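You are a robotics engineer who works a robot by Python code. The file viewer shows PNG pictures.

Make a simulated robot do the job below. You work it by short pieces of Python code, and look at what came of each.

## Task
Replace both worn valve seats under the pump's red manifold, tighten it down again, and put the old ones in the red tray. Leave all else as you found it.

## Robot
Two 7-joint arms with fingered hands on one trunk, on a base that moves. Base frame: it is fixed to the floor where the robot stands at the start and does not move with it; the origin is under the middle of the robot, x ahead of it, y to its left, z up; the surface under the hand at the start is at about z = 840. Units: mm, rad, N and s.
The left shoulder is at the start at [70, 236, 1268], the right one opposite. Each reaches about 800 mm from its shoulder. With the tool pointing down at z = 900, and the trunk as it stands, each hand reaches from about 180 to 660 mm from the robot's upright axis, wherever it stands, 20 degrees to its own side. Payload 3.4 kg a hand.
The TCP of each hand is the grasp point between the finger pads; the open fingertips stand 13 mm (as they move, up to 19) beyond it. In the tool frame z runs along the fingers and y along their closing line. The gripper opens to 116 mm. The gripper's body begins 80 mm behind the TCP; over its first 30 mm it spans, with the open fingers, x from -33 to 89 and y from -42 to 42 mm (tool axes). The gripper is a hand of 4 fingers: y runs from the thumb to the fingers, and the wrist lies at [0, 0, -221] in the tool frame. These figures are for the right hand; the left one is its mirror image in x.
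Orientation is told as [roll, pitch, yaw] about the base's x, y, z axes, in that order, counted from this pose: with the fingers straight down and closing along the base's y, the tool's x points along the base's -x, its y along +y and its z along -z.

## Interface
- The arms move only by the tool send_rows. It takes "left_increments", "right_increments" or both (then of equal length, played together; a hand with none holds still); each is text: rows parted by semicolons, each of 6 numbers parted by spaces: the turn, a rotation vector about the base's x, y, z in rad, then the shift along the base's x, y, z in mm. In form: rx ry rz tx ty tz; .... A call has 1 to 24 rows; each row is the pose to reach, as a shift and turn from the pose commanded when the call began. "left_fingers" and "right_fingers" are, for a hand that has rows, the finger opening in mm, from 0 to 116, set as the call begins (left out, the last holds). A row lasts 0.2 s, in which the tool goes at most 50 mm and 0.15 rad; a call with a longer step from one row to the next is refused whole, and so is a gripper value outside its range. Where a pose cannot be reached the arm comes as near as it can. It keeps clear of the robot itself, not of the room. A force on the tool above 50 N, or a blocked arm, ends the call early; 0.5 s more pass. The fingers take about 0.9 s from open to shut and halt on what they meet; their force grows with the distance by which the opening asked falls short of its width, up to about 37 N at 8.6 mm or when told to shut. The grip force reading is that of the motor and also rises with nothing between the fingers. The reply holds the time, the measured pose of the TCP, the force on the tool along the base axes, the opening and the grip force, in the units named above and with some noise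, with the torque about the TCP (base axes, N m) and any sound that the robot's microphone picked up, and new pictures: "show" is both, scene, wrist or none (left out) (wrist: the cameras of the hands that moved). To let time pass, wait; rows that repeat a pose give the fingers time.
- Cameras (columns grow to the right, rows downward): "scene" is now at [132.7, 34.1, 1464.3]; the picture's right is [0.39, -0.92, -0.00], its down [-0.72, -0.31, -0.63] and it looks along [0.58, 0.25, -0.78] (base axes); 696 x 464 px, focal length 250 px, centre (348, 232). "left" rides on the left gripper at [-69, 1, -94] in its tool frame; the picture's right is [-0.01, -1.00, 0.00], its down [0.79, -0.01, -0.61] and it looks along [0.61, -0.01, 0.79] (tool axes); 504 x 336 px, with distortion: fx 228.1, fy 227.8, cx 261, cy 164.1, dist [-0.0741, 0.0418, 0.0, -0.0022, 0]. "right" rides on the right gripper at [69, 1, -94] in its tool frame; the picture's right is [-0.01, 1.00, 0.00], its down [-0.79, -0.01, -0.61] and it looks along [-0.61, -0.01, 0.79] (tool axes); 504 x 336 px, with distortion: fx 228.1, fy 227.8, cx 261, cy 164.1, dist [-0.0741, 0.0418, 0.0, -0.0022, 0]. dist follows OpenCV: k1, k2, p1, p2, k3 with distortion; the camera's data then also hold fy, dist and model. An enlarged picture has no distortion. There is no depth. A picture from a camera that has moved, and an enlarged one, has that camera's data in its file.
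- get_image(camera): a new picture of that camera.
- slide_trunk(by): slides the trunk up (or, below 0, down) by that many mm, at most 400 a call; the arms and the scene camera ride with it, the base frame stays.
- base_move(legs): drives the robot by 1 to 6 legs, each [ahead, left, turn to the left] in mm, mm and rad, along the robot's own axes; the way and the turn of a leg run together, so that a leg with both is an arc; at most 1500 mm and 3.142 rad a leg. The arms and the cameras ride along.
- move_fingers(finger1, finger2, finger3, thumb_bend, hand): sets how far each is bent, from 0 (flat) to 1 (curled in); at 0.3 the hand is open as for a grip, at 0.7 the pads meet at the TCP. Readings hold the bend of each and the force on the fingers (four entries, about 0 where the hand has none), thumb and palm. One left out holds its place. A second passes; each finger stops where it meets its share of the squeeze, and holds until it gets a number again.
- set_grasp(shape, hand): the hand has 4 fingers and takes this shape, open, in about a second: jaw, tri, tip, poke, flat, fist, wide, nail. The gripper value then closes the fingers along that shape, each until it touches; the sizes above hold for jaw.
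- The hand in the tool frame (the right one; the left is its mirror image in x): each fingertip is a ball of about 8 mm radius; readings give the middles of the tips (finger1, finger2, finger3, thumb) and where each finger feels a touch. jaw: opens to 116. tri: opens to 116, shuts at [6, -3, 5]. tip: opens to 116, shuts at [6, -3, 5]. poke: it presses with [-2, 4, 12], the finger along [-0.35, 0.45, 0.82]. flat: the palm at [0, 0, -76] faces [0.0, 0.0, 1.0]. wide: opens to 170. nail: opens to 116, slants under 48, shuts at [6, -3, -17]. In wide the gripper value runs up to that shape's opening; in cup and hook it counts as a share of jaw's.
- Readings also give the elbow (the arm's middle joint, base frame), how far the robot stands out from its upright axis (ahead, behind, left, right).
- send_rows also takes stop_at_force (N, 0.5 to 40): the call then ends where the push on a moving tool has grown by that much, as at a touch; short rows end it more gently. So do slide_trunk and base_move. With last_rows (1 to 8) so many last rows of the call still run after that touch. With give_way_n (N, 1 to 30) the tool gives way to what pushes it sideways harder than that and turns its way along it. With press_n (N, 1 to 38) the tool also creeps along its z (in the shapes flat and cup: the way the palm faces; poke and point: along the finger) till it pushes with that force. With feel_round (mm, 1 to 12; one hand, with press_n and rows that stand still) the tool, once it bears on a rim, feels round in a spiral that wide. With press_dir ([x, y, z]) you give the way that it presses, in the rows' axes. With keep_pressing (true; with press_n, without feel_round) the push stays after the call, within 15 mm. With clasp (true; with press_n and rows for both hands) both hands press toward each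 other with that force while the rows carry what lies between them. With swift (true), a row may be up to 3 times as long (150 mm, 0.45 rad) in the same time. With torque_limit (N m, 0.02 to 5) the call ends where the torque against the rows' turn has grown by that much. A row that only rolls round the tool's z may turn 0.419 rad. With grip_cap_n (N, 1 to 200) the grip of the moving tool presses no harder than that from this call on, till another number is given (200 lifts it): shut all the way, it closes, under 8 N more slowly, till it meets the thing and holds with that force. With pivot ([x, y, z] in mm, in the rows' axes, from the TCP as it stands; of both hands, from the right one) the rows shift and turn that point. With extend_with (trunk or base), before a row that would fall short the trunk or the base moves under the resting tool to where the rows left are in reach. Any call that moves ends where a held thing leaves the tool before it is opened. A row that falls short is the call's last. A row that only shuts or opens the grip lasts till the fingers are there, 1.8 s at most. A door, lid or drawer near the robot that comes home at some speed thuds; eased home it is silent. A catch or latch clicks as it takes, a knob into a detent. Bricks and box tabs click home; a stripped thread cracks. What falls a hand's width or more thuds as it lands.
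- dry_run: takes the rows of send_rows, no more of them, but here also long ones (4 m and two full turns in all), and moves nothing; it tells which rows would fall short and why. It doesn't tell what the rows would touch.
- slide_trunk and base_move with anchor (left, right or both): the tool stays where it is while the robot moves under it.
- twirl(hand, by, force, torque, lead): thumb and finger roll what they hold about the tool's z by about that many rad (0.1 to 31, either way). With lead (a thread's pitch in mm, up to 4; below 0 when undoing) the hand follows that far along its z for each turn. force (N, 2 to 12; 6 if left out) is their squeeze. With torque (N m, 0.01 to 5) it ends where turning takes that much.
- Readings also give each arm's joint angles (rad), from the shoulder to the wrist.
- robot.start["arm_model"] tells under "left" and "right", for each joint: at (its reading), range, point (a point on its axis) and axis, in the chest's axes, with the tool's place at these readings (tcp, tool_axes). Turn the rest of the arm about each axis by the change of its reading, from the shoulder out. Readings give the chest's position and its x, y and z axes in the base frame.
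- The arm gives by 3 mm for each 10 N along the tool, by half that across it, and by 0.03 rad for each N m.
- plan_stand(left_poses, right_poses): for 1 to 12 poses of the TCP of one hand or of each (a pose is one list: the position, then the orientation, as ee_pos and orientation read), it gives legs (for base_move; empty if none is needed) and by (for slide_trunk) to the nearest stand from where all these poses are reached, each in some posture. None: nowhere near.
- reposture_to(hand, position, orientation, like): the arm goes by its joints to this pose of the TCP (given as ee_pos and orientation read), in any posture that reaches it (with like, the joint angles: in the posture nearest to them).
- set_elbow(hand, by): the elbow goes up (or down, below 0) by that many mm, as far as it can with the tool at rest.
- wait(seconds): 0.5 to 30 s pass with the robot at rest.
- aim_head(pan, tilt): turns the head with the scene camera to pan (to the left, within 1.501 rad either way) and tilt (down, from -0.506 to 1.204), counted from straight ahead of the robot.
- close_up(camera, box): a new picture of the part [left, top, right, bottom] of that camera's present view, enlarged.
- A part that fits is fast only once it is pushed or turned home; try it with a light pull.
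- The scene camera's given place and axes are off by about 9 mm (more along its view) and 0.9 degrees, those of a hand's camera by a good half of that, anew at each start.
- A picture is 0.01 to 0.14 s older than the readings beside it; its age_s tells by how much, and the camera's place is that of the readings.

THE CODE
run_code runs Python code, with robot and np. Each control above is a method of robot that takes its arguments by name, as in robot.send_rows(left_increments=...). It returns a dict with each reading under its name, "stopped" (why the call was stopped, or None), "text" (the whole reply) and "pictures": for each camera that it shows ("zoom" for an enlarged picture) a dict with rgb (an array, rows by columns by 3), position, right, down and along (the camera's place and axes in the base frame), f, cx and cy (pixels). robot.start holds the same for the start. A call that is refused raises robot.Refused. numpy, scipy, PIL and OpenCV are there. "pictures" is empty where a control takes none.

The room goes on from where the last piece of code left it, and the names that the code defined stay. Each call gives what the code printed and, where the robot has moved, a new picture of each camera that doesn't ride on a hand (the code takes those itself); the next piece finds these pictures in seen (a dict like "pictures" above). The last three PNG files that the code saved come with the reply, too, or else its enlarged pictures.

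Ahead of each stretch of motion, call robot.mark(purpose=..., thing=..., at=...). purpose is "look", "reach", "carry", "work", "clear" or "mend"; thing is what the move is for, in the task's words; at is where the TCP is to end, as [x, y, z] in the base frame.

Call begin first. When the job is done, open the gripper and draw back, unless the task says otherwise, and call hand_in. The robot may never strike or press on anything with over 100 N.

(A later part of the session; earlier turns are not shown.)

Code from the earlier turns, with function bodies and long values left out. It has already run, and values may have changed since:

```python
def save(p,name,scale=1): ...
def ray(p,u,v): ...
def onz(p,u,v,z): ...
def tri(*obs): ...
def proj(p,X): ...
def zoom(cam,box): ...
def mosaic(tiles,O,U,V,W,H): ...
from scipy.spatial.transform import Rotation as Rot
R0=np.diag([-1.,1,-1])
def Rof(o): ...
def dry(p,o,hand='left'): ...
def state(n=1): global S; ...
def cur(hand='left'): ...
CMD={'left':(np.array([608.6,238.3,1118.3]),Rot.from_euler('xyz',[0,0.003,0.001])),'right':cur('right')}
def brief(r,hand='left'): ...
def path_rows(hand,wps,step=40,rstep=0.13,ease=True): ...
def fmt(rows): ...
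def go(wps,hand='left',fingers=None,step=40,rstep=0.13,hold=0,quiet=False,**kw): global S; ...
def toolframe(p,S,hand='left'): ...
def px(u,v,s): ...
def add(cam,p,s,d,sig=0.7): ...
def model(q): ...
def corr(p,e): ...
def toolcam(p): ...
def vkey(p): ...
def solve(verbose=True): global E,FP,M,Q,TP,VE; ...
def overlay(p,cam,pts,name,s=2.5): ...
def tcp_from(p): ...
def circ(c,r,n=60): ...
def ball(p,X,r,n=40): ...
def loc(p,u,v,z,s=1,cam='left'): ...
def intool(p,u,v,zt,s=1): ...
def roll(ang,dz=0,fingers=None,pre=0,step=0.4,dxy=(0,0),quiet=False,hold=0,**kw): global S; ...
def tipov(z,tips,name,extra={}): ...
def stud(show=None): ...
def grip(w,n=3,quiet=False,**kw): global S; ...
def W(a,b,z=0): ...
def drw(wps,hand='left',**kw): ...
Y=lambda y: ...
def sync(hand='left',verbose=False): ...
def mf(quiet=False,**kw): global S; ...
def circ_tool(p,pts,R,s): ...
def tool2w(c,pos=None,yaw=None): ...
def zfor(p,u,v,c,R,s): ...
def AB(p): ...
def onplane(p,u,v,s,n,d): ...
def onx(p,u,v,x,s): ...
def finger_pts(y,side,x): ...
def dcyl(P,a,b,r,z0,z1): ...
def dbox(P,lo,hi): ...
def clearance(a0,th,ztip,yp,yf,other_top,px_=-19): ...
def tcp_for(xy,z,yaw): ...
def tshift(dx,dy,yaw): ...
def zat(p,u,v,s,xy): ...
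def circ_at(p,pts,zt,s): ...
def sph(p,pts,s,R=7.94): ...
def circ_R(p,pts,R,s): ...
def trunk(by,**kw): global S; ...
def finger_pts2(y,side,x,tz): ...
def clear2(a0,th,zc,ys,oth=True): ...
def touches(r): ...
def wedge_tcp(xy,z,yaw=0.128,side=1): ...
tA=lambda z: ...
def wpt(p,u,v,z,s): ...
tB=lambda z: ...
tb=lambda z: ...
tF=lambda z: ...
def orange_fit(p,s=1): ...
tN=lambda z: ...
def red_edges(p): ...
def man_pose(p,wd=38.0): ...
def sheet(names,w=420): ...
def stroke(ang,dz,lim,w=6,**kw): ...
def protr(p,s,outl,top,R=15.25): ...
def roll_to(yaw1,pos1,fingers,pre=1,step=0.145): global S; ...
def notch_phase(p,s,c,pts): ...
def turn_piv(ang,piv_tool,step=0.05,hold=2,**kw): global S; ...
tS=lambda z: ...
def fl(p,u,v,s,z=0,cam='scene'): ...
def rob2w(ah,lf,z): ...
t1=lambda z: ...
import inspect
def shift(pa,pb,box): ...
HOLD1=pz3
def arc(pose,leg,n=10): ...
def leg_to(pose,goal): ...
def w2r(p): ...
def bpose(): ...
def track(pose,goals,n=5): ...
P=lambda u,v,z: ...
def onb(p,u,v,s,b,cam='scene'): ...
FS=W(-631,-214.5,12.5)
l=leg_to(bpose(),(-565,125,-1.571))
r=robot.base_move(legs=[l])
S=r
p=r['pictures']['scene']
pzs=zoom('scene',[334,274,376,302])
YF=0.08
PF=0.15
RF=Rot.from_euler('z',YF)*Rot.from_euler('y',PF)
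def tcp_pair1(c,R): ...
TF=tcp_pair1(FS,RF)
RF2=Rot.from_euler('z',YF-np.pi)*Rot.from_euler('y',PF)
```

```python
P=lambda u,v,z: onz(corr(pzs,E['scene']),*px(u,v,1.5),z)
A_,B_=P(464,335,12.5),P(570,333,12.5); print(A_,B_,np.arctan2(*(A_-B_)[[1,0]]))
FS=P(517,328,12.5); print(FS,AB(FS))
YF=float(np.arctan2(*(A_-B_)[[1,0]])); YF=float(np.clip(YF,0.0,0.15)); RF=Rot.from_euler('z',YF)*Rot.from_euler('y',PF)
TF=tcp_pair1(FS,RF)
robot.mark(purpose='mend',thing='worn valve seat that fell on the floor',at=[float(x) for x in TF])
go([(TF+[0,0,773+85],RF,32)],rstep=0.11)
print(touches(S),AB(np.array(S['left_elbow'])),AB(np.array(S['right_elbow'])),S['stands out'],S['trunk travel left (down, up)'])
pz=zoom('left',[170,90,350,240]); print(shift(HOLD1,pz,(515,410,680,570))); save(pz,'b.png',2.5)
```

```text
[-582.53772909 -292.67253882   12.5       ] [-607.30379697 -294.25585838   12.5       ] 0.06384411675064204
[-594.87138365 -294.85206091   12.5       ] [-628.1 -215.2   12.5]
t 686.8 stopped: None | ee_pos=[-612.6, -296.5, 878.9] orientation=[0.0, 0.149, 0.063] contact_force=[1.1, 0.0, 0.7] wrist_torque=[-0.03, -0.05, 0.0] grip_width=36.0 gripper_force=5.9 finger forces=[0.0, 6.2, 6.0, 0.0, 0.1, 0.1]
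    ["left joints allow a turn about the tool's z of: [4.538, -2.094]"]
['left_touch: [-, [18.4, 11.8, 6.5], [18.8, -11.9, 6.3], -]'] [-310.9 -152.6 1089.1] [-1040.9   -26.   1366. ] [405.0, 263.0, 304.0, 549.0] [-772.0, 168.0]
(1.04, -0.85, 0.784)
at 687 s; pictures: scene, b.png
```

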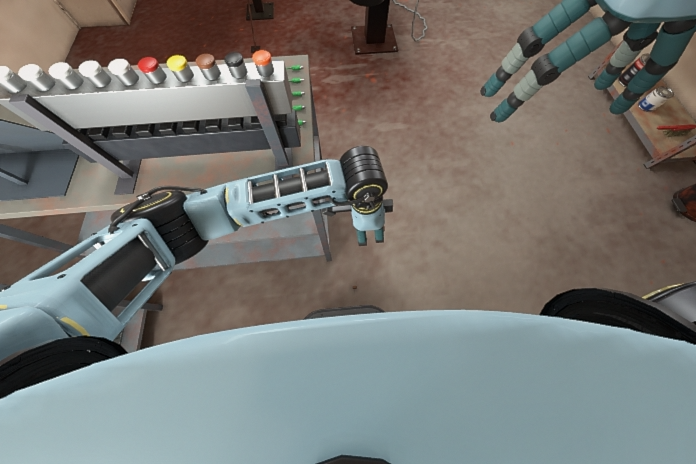

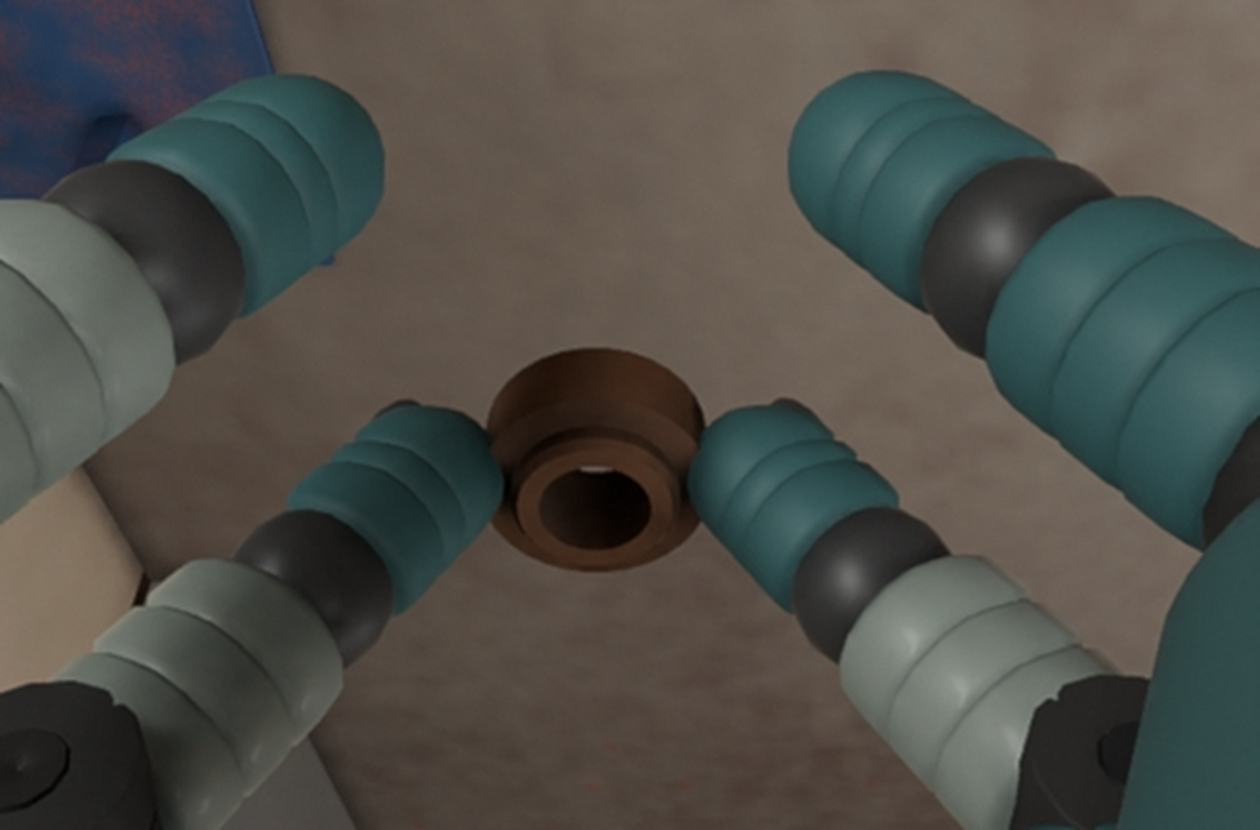

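```python
r=trunk(-400)
if not r['stopped']: r=trunk(-365)
print(touches(S),S['left_elbow'])
pl=robot.get_image(camera='left')['pictures']['left']; save(pl,'a.png',2)
```

```text
t 692.2 stopped: None | ee_pos=[-611.5, -297.0, 480.9] orientation=[-0.003, 0.148, 0.061] contact_force=[-0.2, 0.5, 0.1] wrist_torque=[0.01, -0.05, 0.01] grip_width=36.0 gripper_force=6.0 finger forces=[0.0, 6.1, 6.1, 0.0, 0.1, 0.0]
    [-372.0, 568.0] [-576.5, 51.8, 867.1] [-291.9, -191.3, 693.8] [-0.1, 0.1, 0.2]
t 697.1 stopped: None | ee_pos=[-612.3, -296.4, 115.8] orientation=[-0.003, 0.148, 0.061] contact_force=[0.0, 0.2, 0.1] wrist_torque=[-0.02, 0.01, -0.01] grip_width=36.0 gripper_force=6.0 finger forces=[0.1, 6.1, 6.1, 0.0, 0.0, 0.1]
    [-7.0, 933.0] [-575.8, 53.0, 502.3] [-291.6, -194.6, 325.3] [0.5, -0.4, -0.2]
['left_touch: [-, [19.4, 11.7, 5.5], [17.0, -12.1, 5.5], -]'] [-291.6, -194.6, 325.3]
at 697 s; pictures: scene, a.png
```

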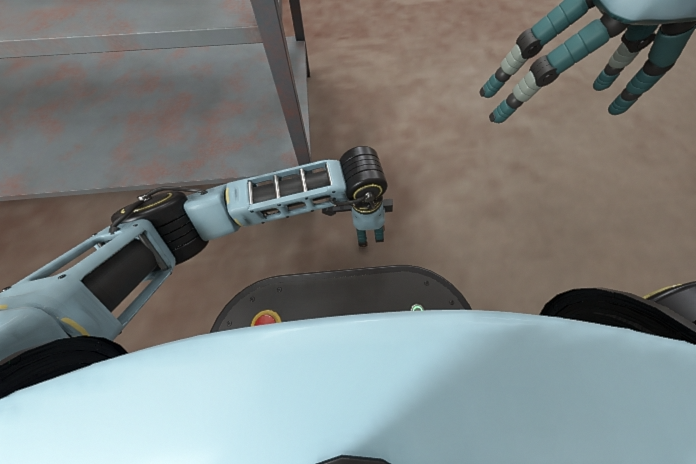

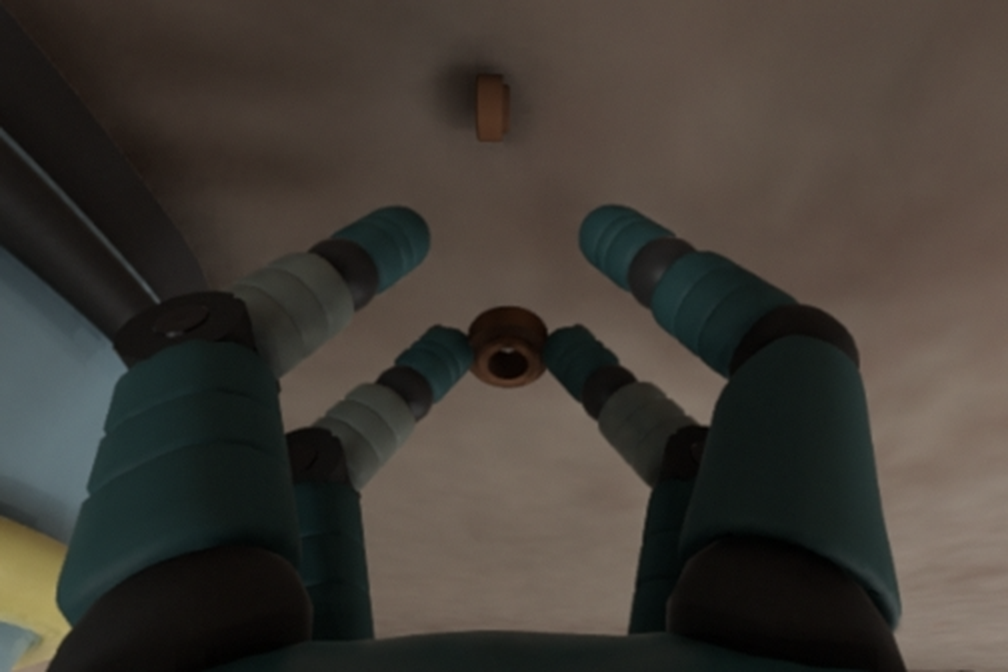

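```python
pf=zoom('left',[200,24,290,84]); save(pf,'a.png',2.5)
```

```text
at 697 s; pictures: a.png
```

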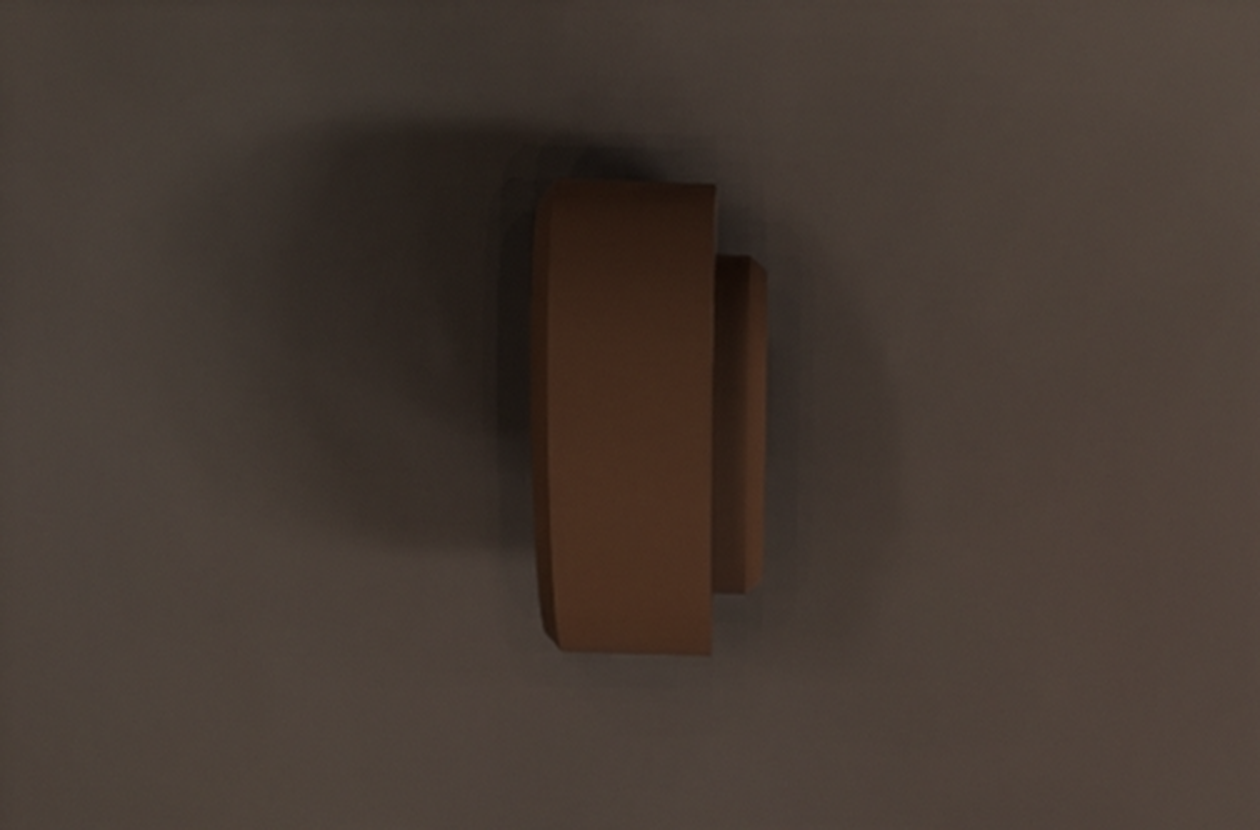

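```python
Q=lambda u,v,z=12.5: onz(corr(pf,E['left']),*px(u,v,2.5),z)
a,b,c,d=Q(717,184),Q(711,655),Q(560,181),Q(560,651)
print(a,b,c,d,np.linalg.norm(a-b),np.arctan2(*(a-b)[[1,0]]))
e,f=Q(535,415),Q(766,425); print(e,f,np.linalg.norm(e-f))
mid=(a+b)/2; ax=(f-e)/np.linalg.norm(f-e); print(mid,ax)
print(CMD['left'][0]); sync(verbose=True); print(S['left_fingertips'])
```

```text
[-586.95555872 -293.23675527   12.5       ] [-613.95999176 -293.96570079   12.5       ] [-587.40057213 -284.38556041   12.5       ] [-614.32916396 -284.47202886   12.5       ] 27.014269667579875 0.026986997022703435
[-600.17626062 -282.94282244   12.5       ] [-599.83021869 -296.69169542   12.5       ] 13.753227011720696
[-600.45777524 -293.60122803   12.5       ] [ 0.02516078 -0.99968342  0.        ]
[-612.99687538 -296.01084177  113.80745307]
cmd est [-612.51 -296.99  114.73] had [-613.   -296.01  113.81]
[[-18.9, 26.2, 6.1], [19.1, 18.4, 6.0], [18.8, -17.5, 6.6], [-19.7, -25.2, 4.9]]
at 697 s; pictures: scene
```

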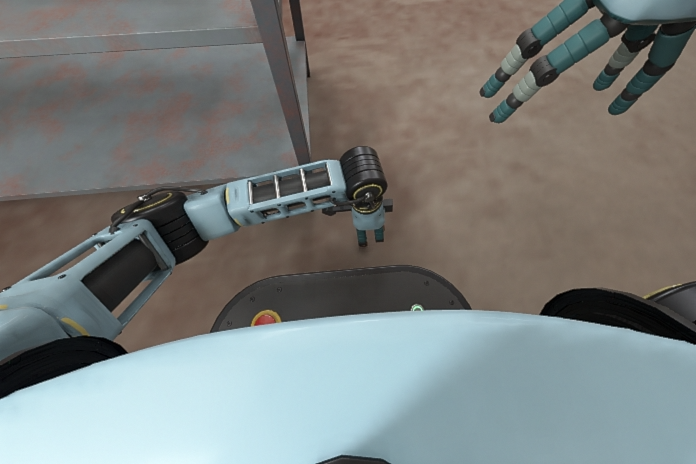

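```python
FS=np.array([-600.2,-290.0,12.5]); YF=0.03
RF=Rot.from_euler('z',YF)*Rot.from_euler('y',PF); TF=tcp_pair1(FS,RF); print(TF)
robot.mark(purpose='reach',thing='worn valve seat on the floor',at=[float(x) for x in TF])
wp=[(TF+[0,0,45],RF,25),(TF+[0,0,22],RF,12)]
print(drw(wp)[:60])
go(wp,hold=1)
print(touches(S),S['left_elbow'])
pf=zoom('left',[170,50,350,200]); save(pf,'a.png',2.5)
```

```text
[-618.35432246 -290.54479312   20.80745307]
every row is in reach
left fingertips at the last pose, as n
t 699.2 stopped: None | ee_pos=[-618.9, -290.4, 43.4] orientation=[0.0, 0.147, 0.034] contact_force=[0.0, 1.0, -0.6] wrist_torque=[-0.01, 0.02, -0.01] grip_width=36.0 gripper_force=5.9 finger forces=[0.0, 6.0, 6.1, 0.0, 0.0, 0.0]
    ["left joints allow a turn about the tool's z of: [4.189, -0.873]"]
['left_touch: [-, [19.0, 12.3, 6.0], [17.7, -11.7, 6.1], -]'] [-307.4, -176.2, 309.4]
at 699 s; pictures: scene, a.png
```

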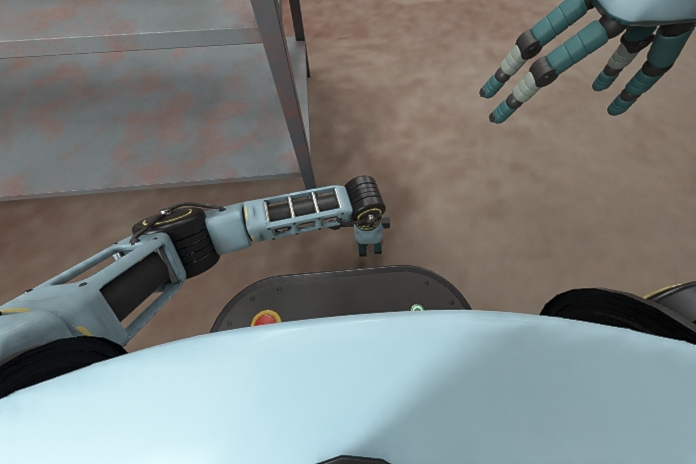

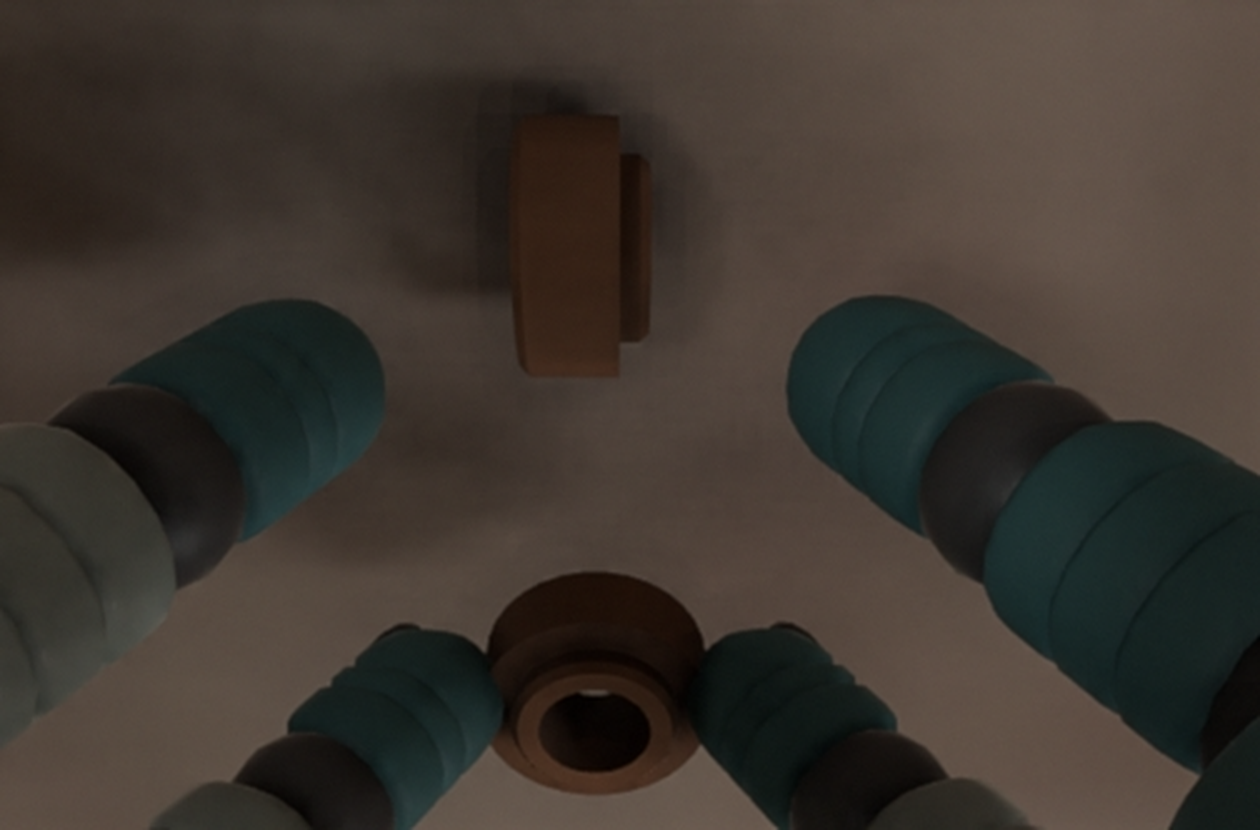

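```python
def centre_from_outline(p,t,b,Rr=12.5,s=2.5):
    q=corr(p,E['left']); o,d1=ray(q,*px(*t,s)); _,d2=ray(q,*px(*b,s))
    m=(d1+d2)/np.linalg.norm(d1+d2); half=np.arccos(d1@d2)/2
    return o+m*Rr/np.sin(half), o+m*(12.5-o[2])/m[2]
print(centre_from_outline(pf,(582,115),(582,377)))
Q=lambda u,v,z=12.5: onz(corr(pf,E['left']),*px(u,v,2.5),z)
print(Q(512,245),Q(651,245),Q(620,115),Q(618,377))
print('pair1 now',tool2w([-19.3,0.4,5.5]))
```

```text
(array([-598.46720488, -288.8855309 ,   15.15530951]), array([-599.94934962, -288.84961439,   12.5       ]))
[-599.64955016 -281.67894494   12.5       ] [-599.1434246  -295.91474172   12.5       ] [-585.85481594 -292.29770064   12.5       ] [-615.36941659 -293.04085205   12.5       ]
pair1 now [-600.63790877 -289.37861822   35.1324246 ]
at 699 s; pictures: none, as the robot has not moved
```

```python
p0=CMD['left'][0]
go([(p0+[1.2,0.5,-12],None,6),(p0+[1.2,0.5,-21.5],None,5)],hold=1,stop_at_force=5)
print(touches(S),'pair1 now',tool2w([-19.3,0.4,5.5]))
pf=zoom('left',[170,50,350,200]); save(pf,'a.png',2.5)
```

```text
t 700.7 stopped: None | ee_pos=[-619.0, -290.5, 20.1] orientation=[0.0, 0.147, 0.034] contact_force=[-0.2, 0.4, -1.5] wrist_torque=[0.0, 0.02, 0.04] grip_width=36.0 gripper_force=6.2 finger forces=[0.1, 6.1, 6.1, 0.0, 0.0, 0.0]
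    ["left joints allow a turn about the tool's z of: [4.189, -0.873]"]
['left_touch: [-, [19.2, 12.6, 5.4], [18.5, -12.1, 6.4], -]'] pair1 now [-600.73790877 -289.47861822   11.8324246 ]
at 701 s; pictures: scene, a.png
```

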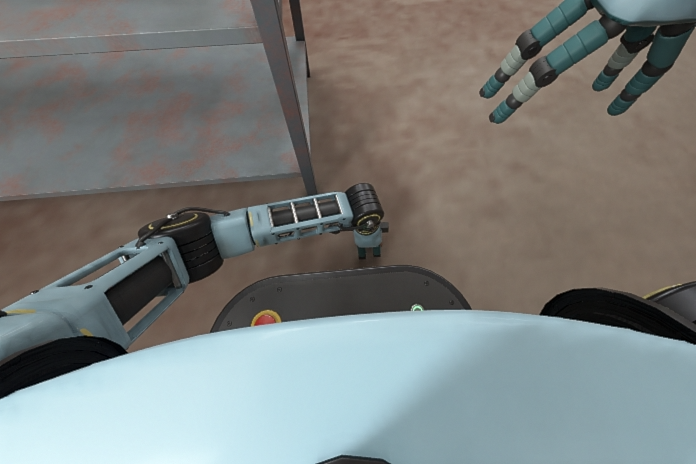

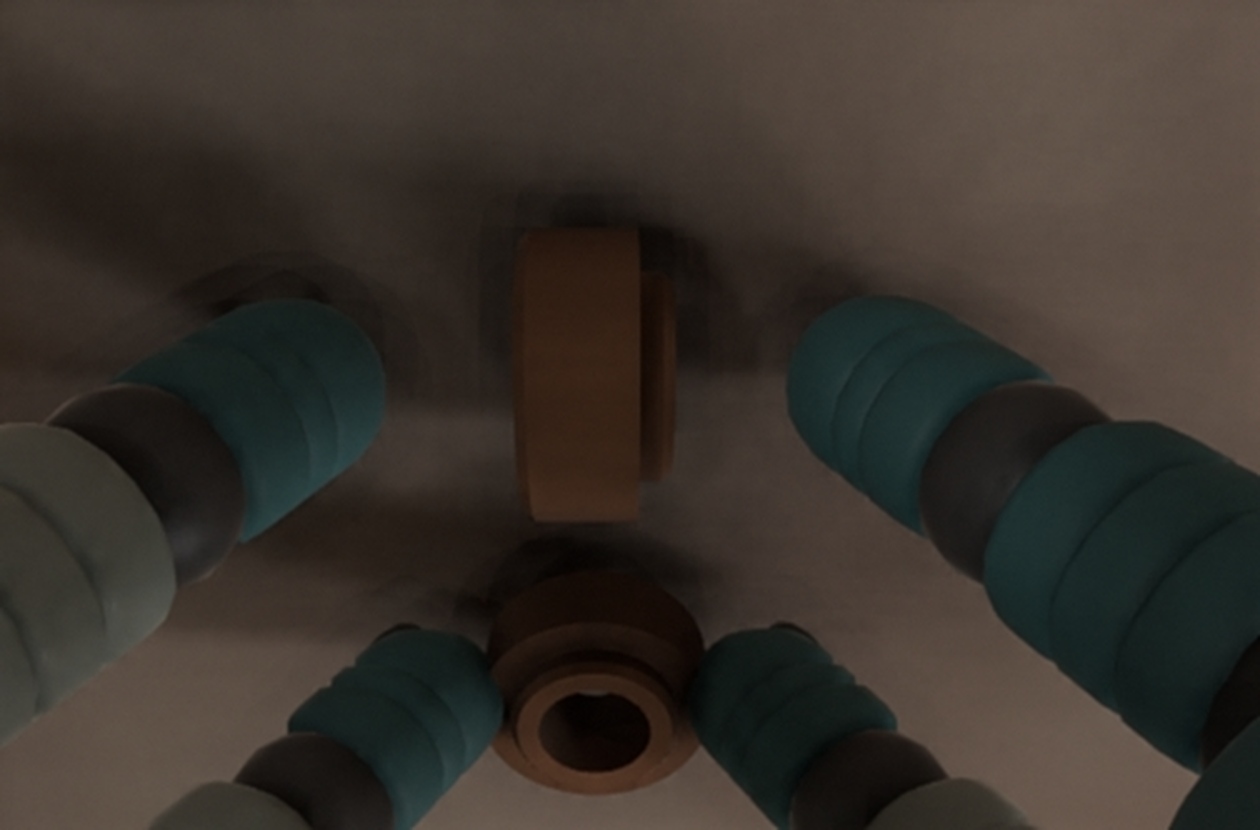

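```python
print(centre_from_outline(pf,(590,228),(590,521)))
robot.mark(purpose='work',thing='pinch the worn valve seat on the floor',at=[float(x) for x in S['left_ee_pos']])
mf(finger1=0.685,thumb_bend=0.685)
pf=zoom('left',[170,50,350,200]); save(pf,'a.png',2.5)
```

```text
(array([-599.04889059, -289.13628655,   14.84058726]), array([-600.67082282, -289.12650616,   12.5       ]))
t 701.7 stopped: None | ee_pos=[-618.8, -290.6, 20.1] orientation=[0.0, 0.147, 0.034] contact_force=[-0.2, -1.0, 0.2] wrist_torque=[0.05, 0.0, 0.0] grip_width=8.2 gripper_force=5.6 finger forces=[0.5, 4.6, 5.0, 0.0, 0.5, 0.1]
    [[-19.5, 12.0, 5.3], [19.6, 18.2, 4.5], [18.8, -17.5, 6.6], [-19.5, -10.4, 5.0]] [0.67, 0.63, 0.63, 0.68] ['left_touch: [[-16.7, 6.4, 2.9], [19.1, 12.3, 5.0], [17.9, -12.1, 4.7], [-17.6, -6.3, 3.0]]']
at 702 s; pictures: scene, a.png
```

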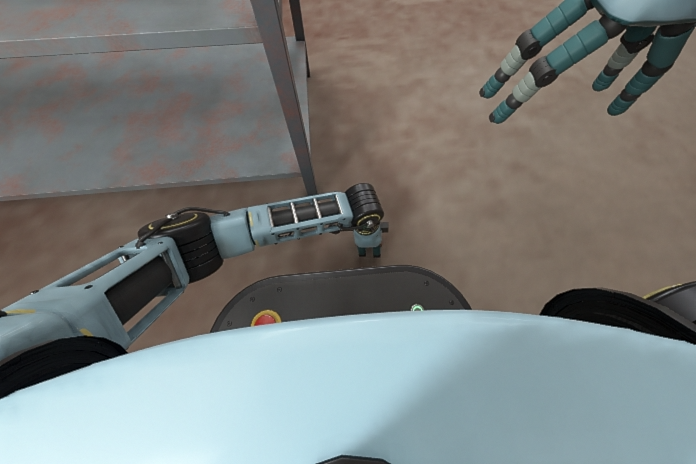

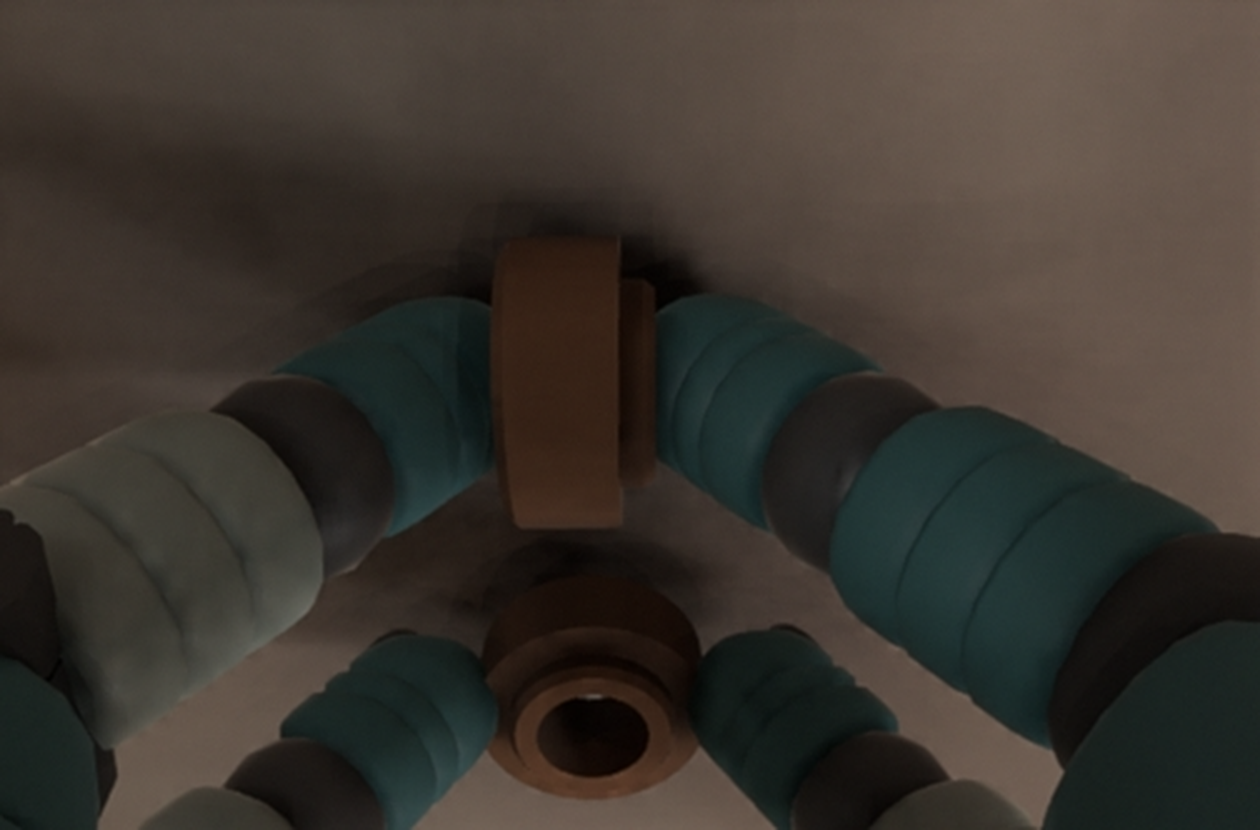

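```python
mf(finger1=0.71,thumb_bend=0.71)
pf=zoom('left',[170,50,350,200]); save(pf,'a.png',2.5)
```

```text
t 703.1 stopped: None | ee_pos=[-618.8, -291.0, 20.2] orientation=[0.0, 0.147, 0.034] contact_force=[-0.2, -1.1, 0.1] wrist_torque=[0.01, -0.02, 0.0] grip_width=3.6 gripper_force=10.4 finger forces=[7.5, 1.8, 1.9, 0.0, 10.0, 0.1]
    [[-18.9, 5.8, 3.8], [19.6, 18.2, 4.5], [19.5, -18.5, 5.7], [-18.6, -11.8, 5.7]] [0.71, 0.63, 0.62, 0.69] ['left_touch: [[-17.5, 3.0, 2.5], [18.2, 11.7, 5.2], [18.7, -13.3, 6.6], [-17.5, -9.4, 3.7]]']
at 703 s; pictures: scene, a.png
```

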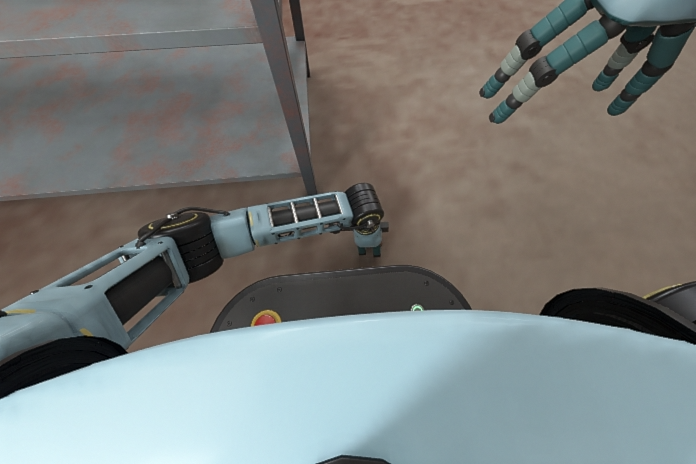

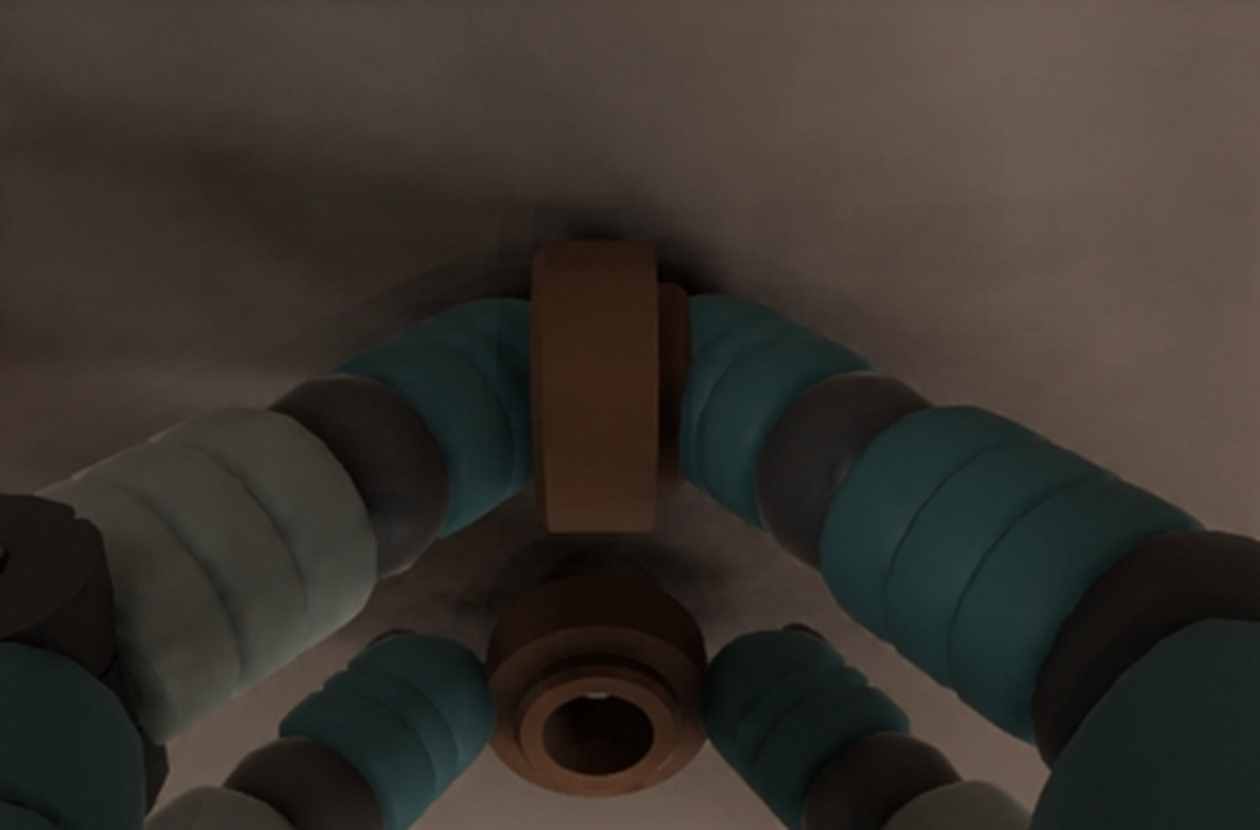

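```python
robot.mark(purpose='carry',thing='both worn valve seats',at=[float(x) for x in CMD['left'][0]+[0,0,1000]])
p0=CMD['left'][0]
go([(p0+[0,0,10],None,5)])
H2=zoom('left',[170,50,350,200])
r=robot.wait(seconds=4); S=r; brief(r); print(touches(S),S['left_fingertips'])
H3=zoom('left',[170,50,350,200]); save(H3,'a.png',2.5)
print(shift(H2,H3,(520,640,680,790)),shift(H2,H3,(520,230,700,540)),shift(pf,H3,(520,640,680,790)))
```

```text
t 704.1 stopped: None | ee_pos=[-617.9, -290.3, 31.1] orientation=[0.0, 0.147, 0.034] contact_force=[0.4, 0.6, 0.0] wrist_torque=[0.02, 0.02, 0.02] grip_width=1.2 gripper_force=18.0 finger forces=[17.7, 2.9, 2.9, 0.1, 12.7, 0.0]
    ["left joints allow a turn about the tool's z of: [4.189, -0.873]"]
t 708.1 stopped: None | ee_pos=[-617.8, -290.3, 31.1] orientation=[0.0, 0.147, 0.034] contact_force=[1.1, -0.5, -0.1] wrist_torque=[0.0, 0.05, -0.02] grip_width=1.4 gripper_force=16.6 finger forces=[13.3, 4.2, 4.4, 0.1, 10.8, 0.0]
['left_touch: [[-18.8, 6.2, 1.6], [18.7, 14.3, 7.2], [17.5, -11.3, 4.4], [-19.3, -6.0, 1.9]]'] [[-18.9, 8.4, 3.6], [19.1, 19.4, 6.8], [19.1, -16.0, 3.7], [-19.1, -7.9, 4.5]]
(-0.44, -2.82, 0.961) (-0.22, -1.83, 0.927) (-8.52, -2.11, 0.921)
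at 708 s; pictures: scene, a.png
```

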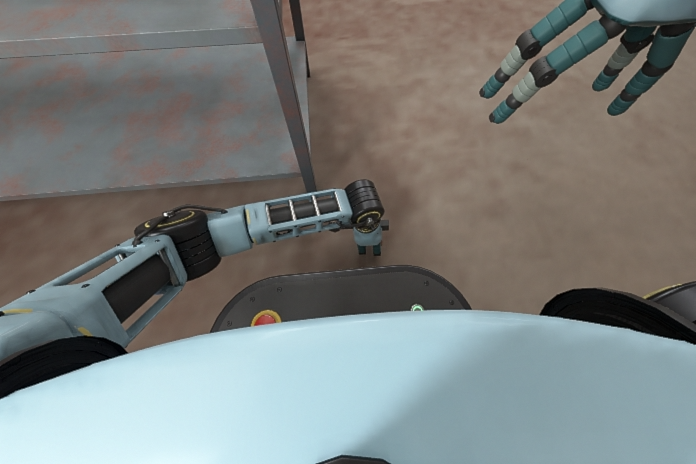

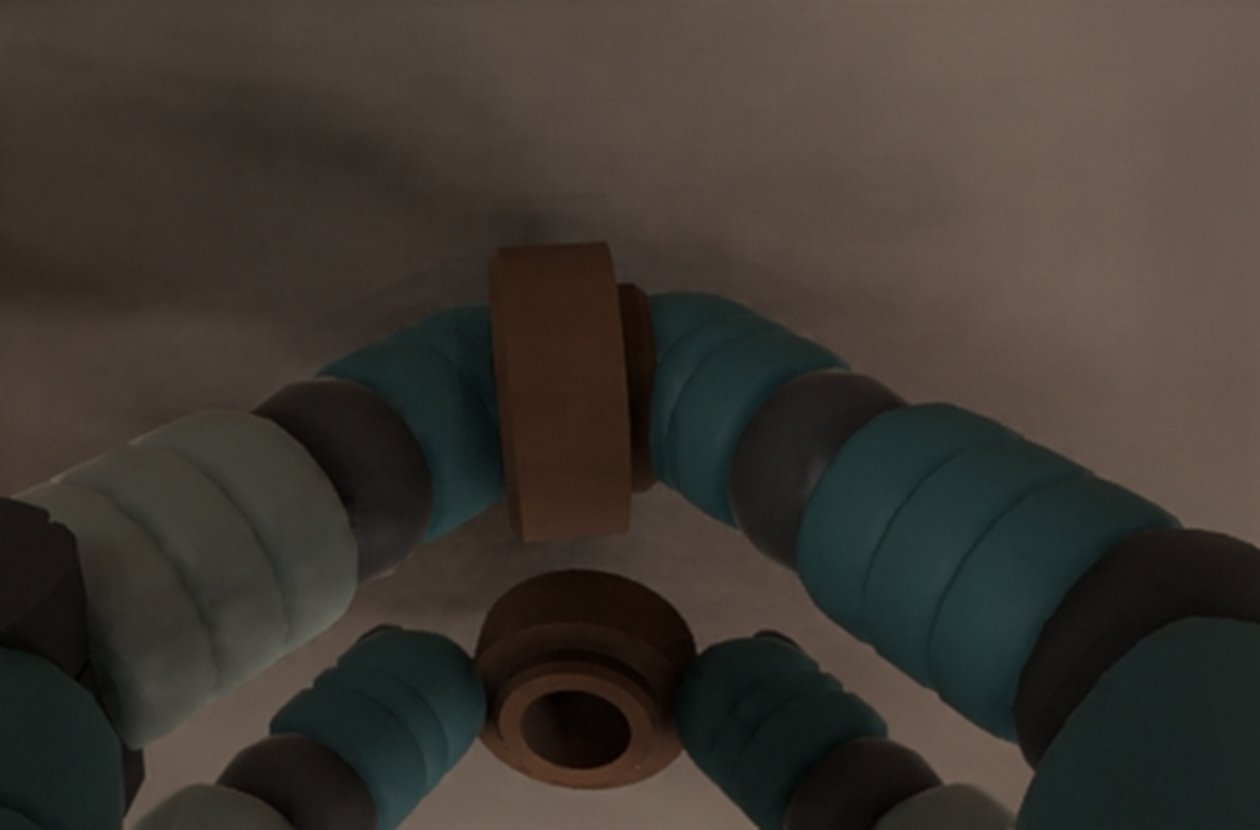

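```python
prev=H3
for i in range(2):
    r=robot.wait(seconds=2.5); S=r; brief(r); print(touches(S),S['left_fingertips'])
    H=zoom('left',[170,50,350,200]); print(shift(prev,H,(500,640,660,790)),shift(prev,H,(480,230,670,550))); prev=H
save(H,'a.png',2.5)
```

```text
t 710.6 stopped: None | ee_pos=[-617.8, -290.3, 31.1] orientation=[0.0, 0.147, 0.034] contact_force=[-0.3, 0.8, 0.0] wrist_torque=[-0.01, 0.02, 0.0] grip_width=1.4 gripper_force=16.2 finger forces=[13.2, 4.2, 4.4, 0.0, 10.7, 0.1]
['left_touch: [[-18.9, 7.6, 1.6], [19.1, 14.5, 7.3], [18.5, -10.4, 5.3], [-19.0, -6.3, 1.6]]'] [[-18.9, 8.4, 3.6], [19.1, 19.4, 6.8], [19.1, -16.0, 3.7], [-19.1, -7.9, 4.5]]
(-0.15, 0.02, 0.998) (-0.0, -0.0, 0.996)
t 713.1 stopped: None | ee_pos=[-617.8, -290.3, 31.1] orientation=[0.0, 0.147, 0.034] contact_force=[0.2, 0.2, 0.2] wrist_torque=[0.02, 0.0, 0.01] grip_width=1.4 gripper_force=15.8 finger forces=[13.1, 4.2, 4.5, 0.0, 10.7, 0.0]
['left_touch: [[-19.4, 7.9, 2.1], [19.4, 13.6, 7.5], [17.8, -10.6, 5.0], [-19.0, -5.6, 2.0]]'] [[-18.9, 8.4, 3.6], [19.1, 19.4, 6.8], [19.1, -16.0, 3.7], [-19.1, -7.9, 4.5]]
(0.01, -0.01, 0.999) (-0.0, -0.01, 0.996)
at 713 s; pictures: scene, a.png
```

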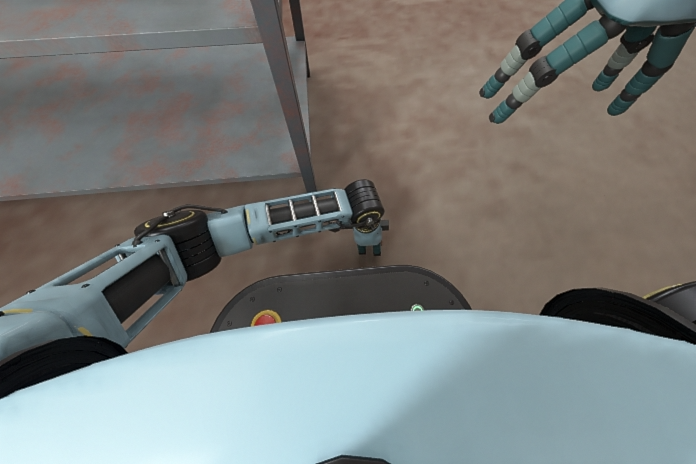

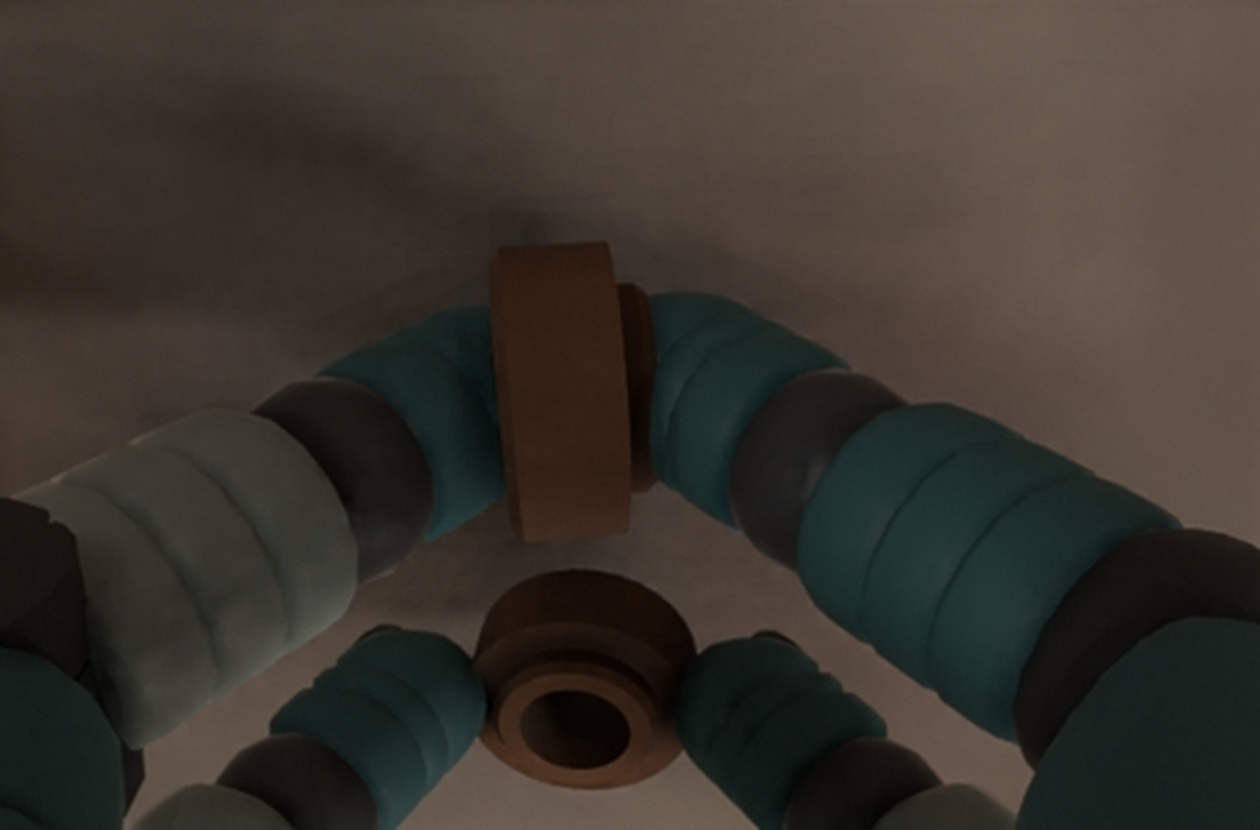

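```python
HOLD2=H
def chk():
    H=zoom('left',[170,50,350,200]); print('seat shifts',shift(HOLD2,H,(500,640,660,790)),shift(HOLD2,H,(480,230,670,550)),S['left_finger forces'],touches(S)); return H
p0=CMD['left'][0]; tgt=rob2w(335,240,395); RC=Rot.from_euler('z',0.034)
robot.mark(purpose='carry',thing='both worn valve seats',at=[float(tgt[0]),float(tgt[1]),1235.0])
wp=[(p0+[0,0,15],None,15),(p0+[10,0,70],None,28),(tgt-[10,0,15],RC,36),(tgt,RC,18)]
t=drw(wp); print(t[:60])
if t.startswith('every'):
    go(wp); H=chk(); save(H,'a.png',2); print(AB(np.array(S['left_elbow'])),S['stands out'])
```

```text
every row is in reach
left fingertips at the last pose, as n
t 716.9 stopped: None | ee_pos=[-291.8, -249.1, 397.6] orientation=[-0.001, 0.001, 0.028] contact_force=[0.5, 0.4, -0.8] wrist_torque=[0.01, -0.01, 0.0] grip_width=1.6 gripper_force=12.3 finger forces=[12.6, 0.1, 0.0, 0.1, 10.8, 0.0]
    ["left joints allow a turn about the tool's z of: [4.014, -1.92]", 'heard: thud']
seat shifts (-199.5, -191.74, 0.675) (0.69, 0.45, 0.654) [12.6, 0.1, 0.0, 0.1, 10.8, 0.0] ['left_touch: [[-19.9, 7.3, 1.6], -, -, [-18.5, -6.2, 2.5]]']
[-79.1 -64.4 498. ] [392.0, 263.0, 552.0, 548.0]
at 717 s; pictures: scene, a.png
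```

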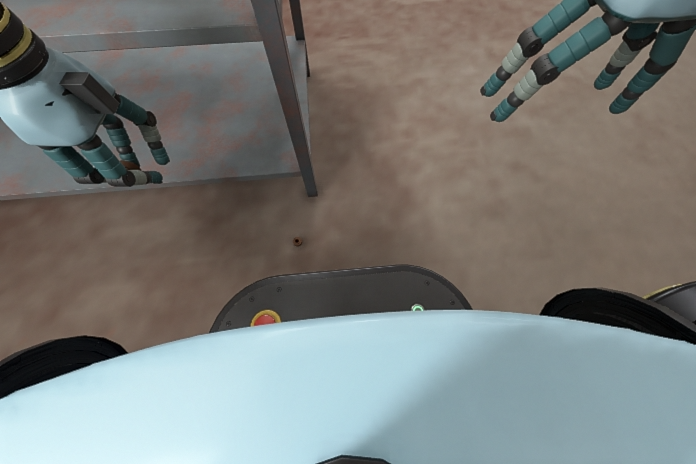

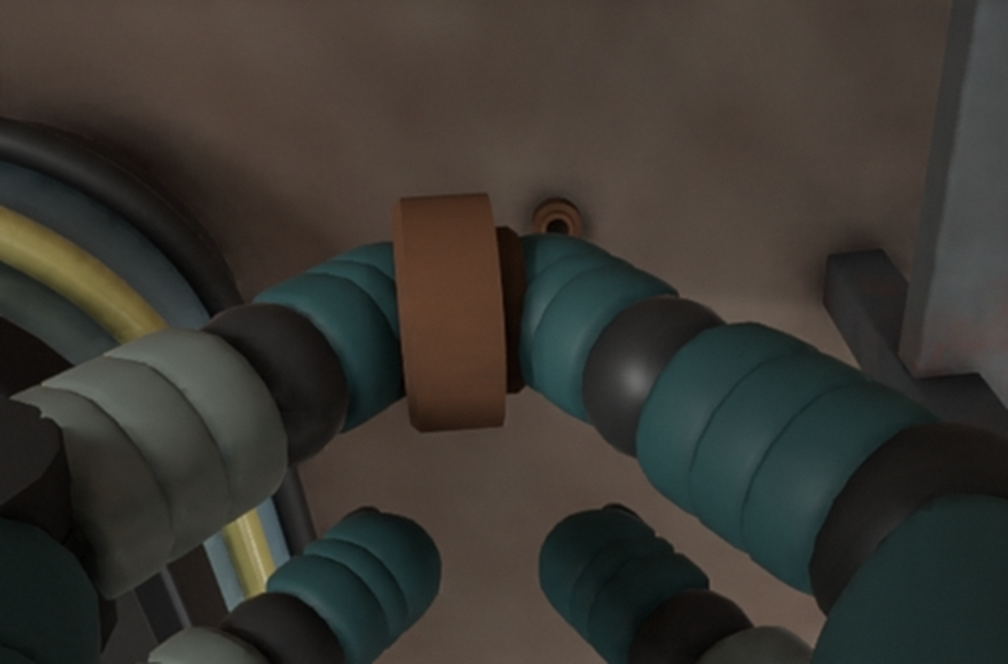

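```python
print(S['left_fingertips'],S['left_bend'])
HOLD2=H
pzs=zoom('scene',[277,228,319,256]); save(pzs,'a.png',1.5)
print(onz(corr(H,E['left']),*px(557,222,2),12))
pr=robot.get_image(camera='right')['pictures']['right']; save(pr,'b.png',2)
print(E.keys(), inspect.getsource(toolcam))
```

```text
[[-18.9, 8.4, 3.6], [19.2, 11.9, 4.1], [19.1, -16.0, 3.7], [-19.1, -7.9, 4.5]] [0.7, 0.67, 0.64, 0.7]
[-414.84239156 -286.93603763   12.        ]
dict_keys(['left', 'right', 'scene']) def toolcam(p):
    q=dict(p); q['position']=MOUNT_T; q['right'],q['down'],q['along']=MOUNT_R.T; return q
at 717 s; pictures: a.png, b.png
```

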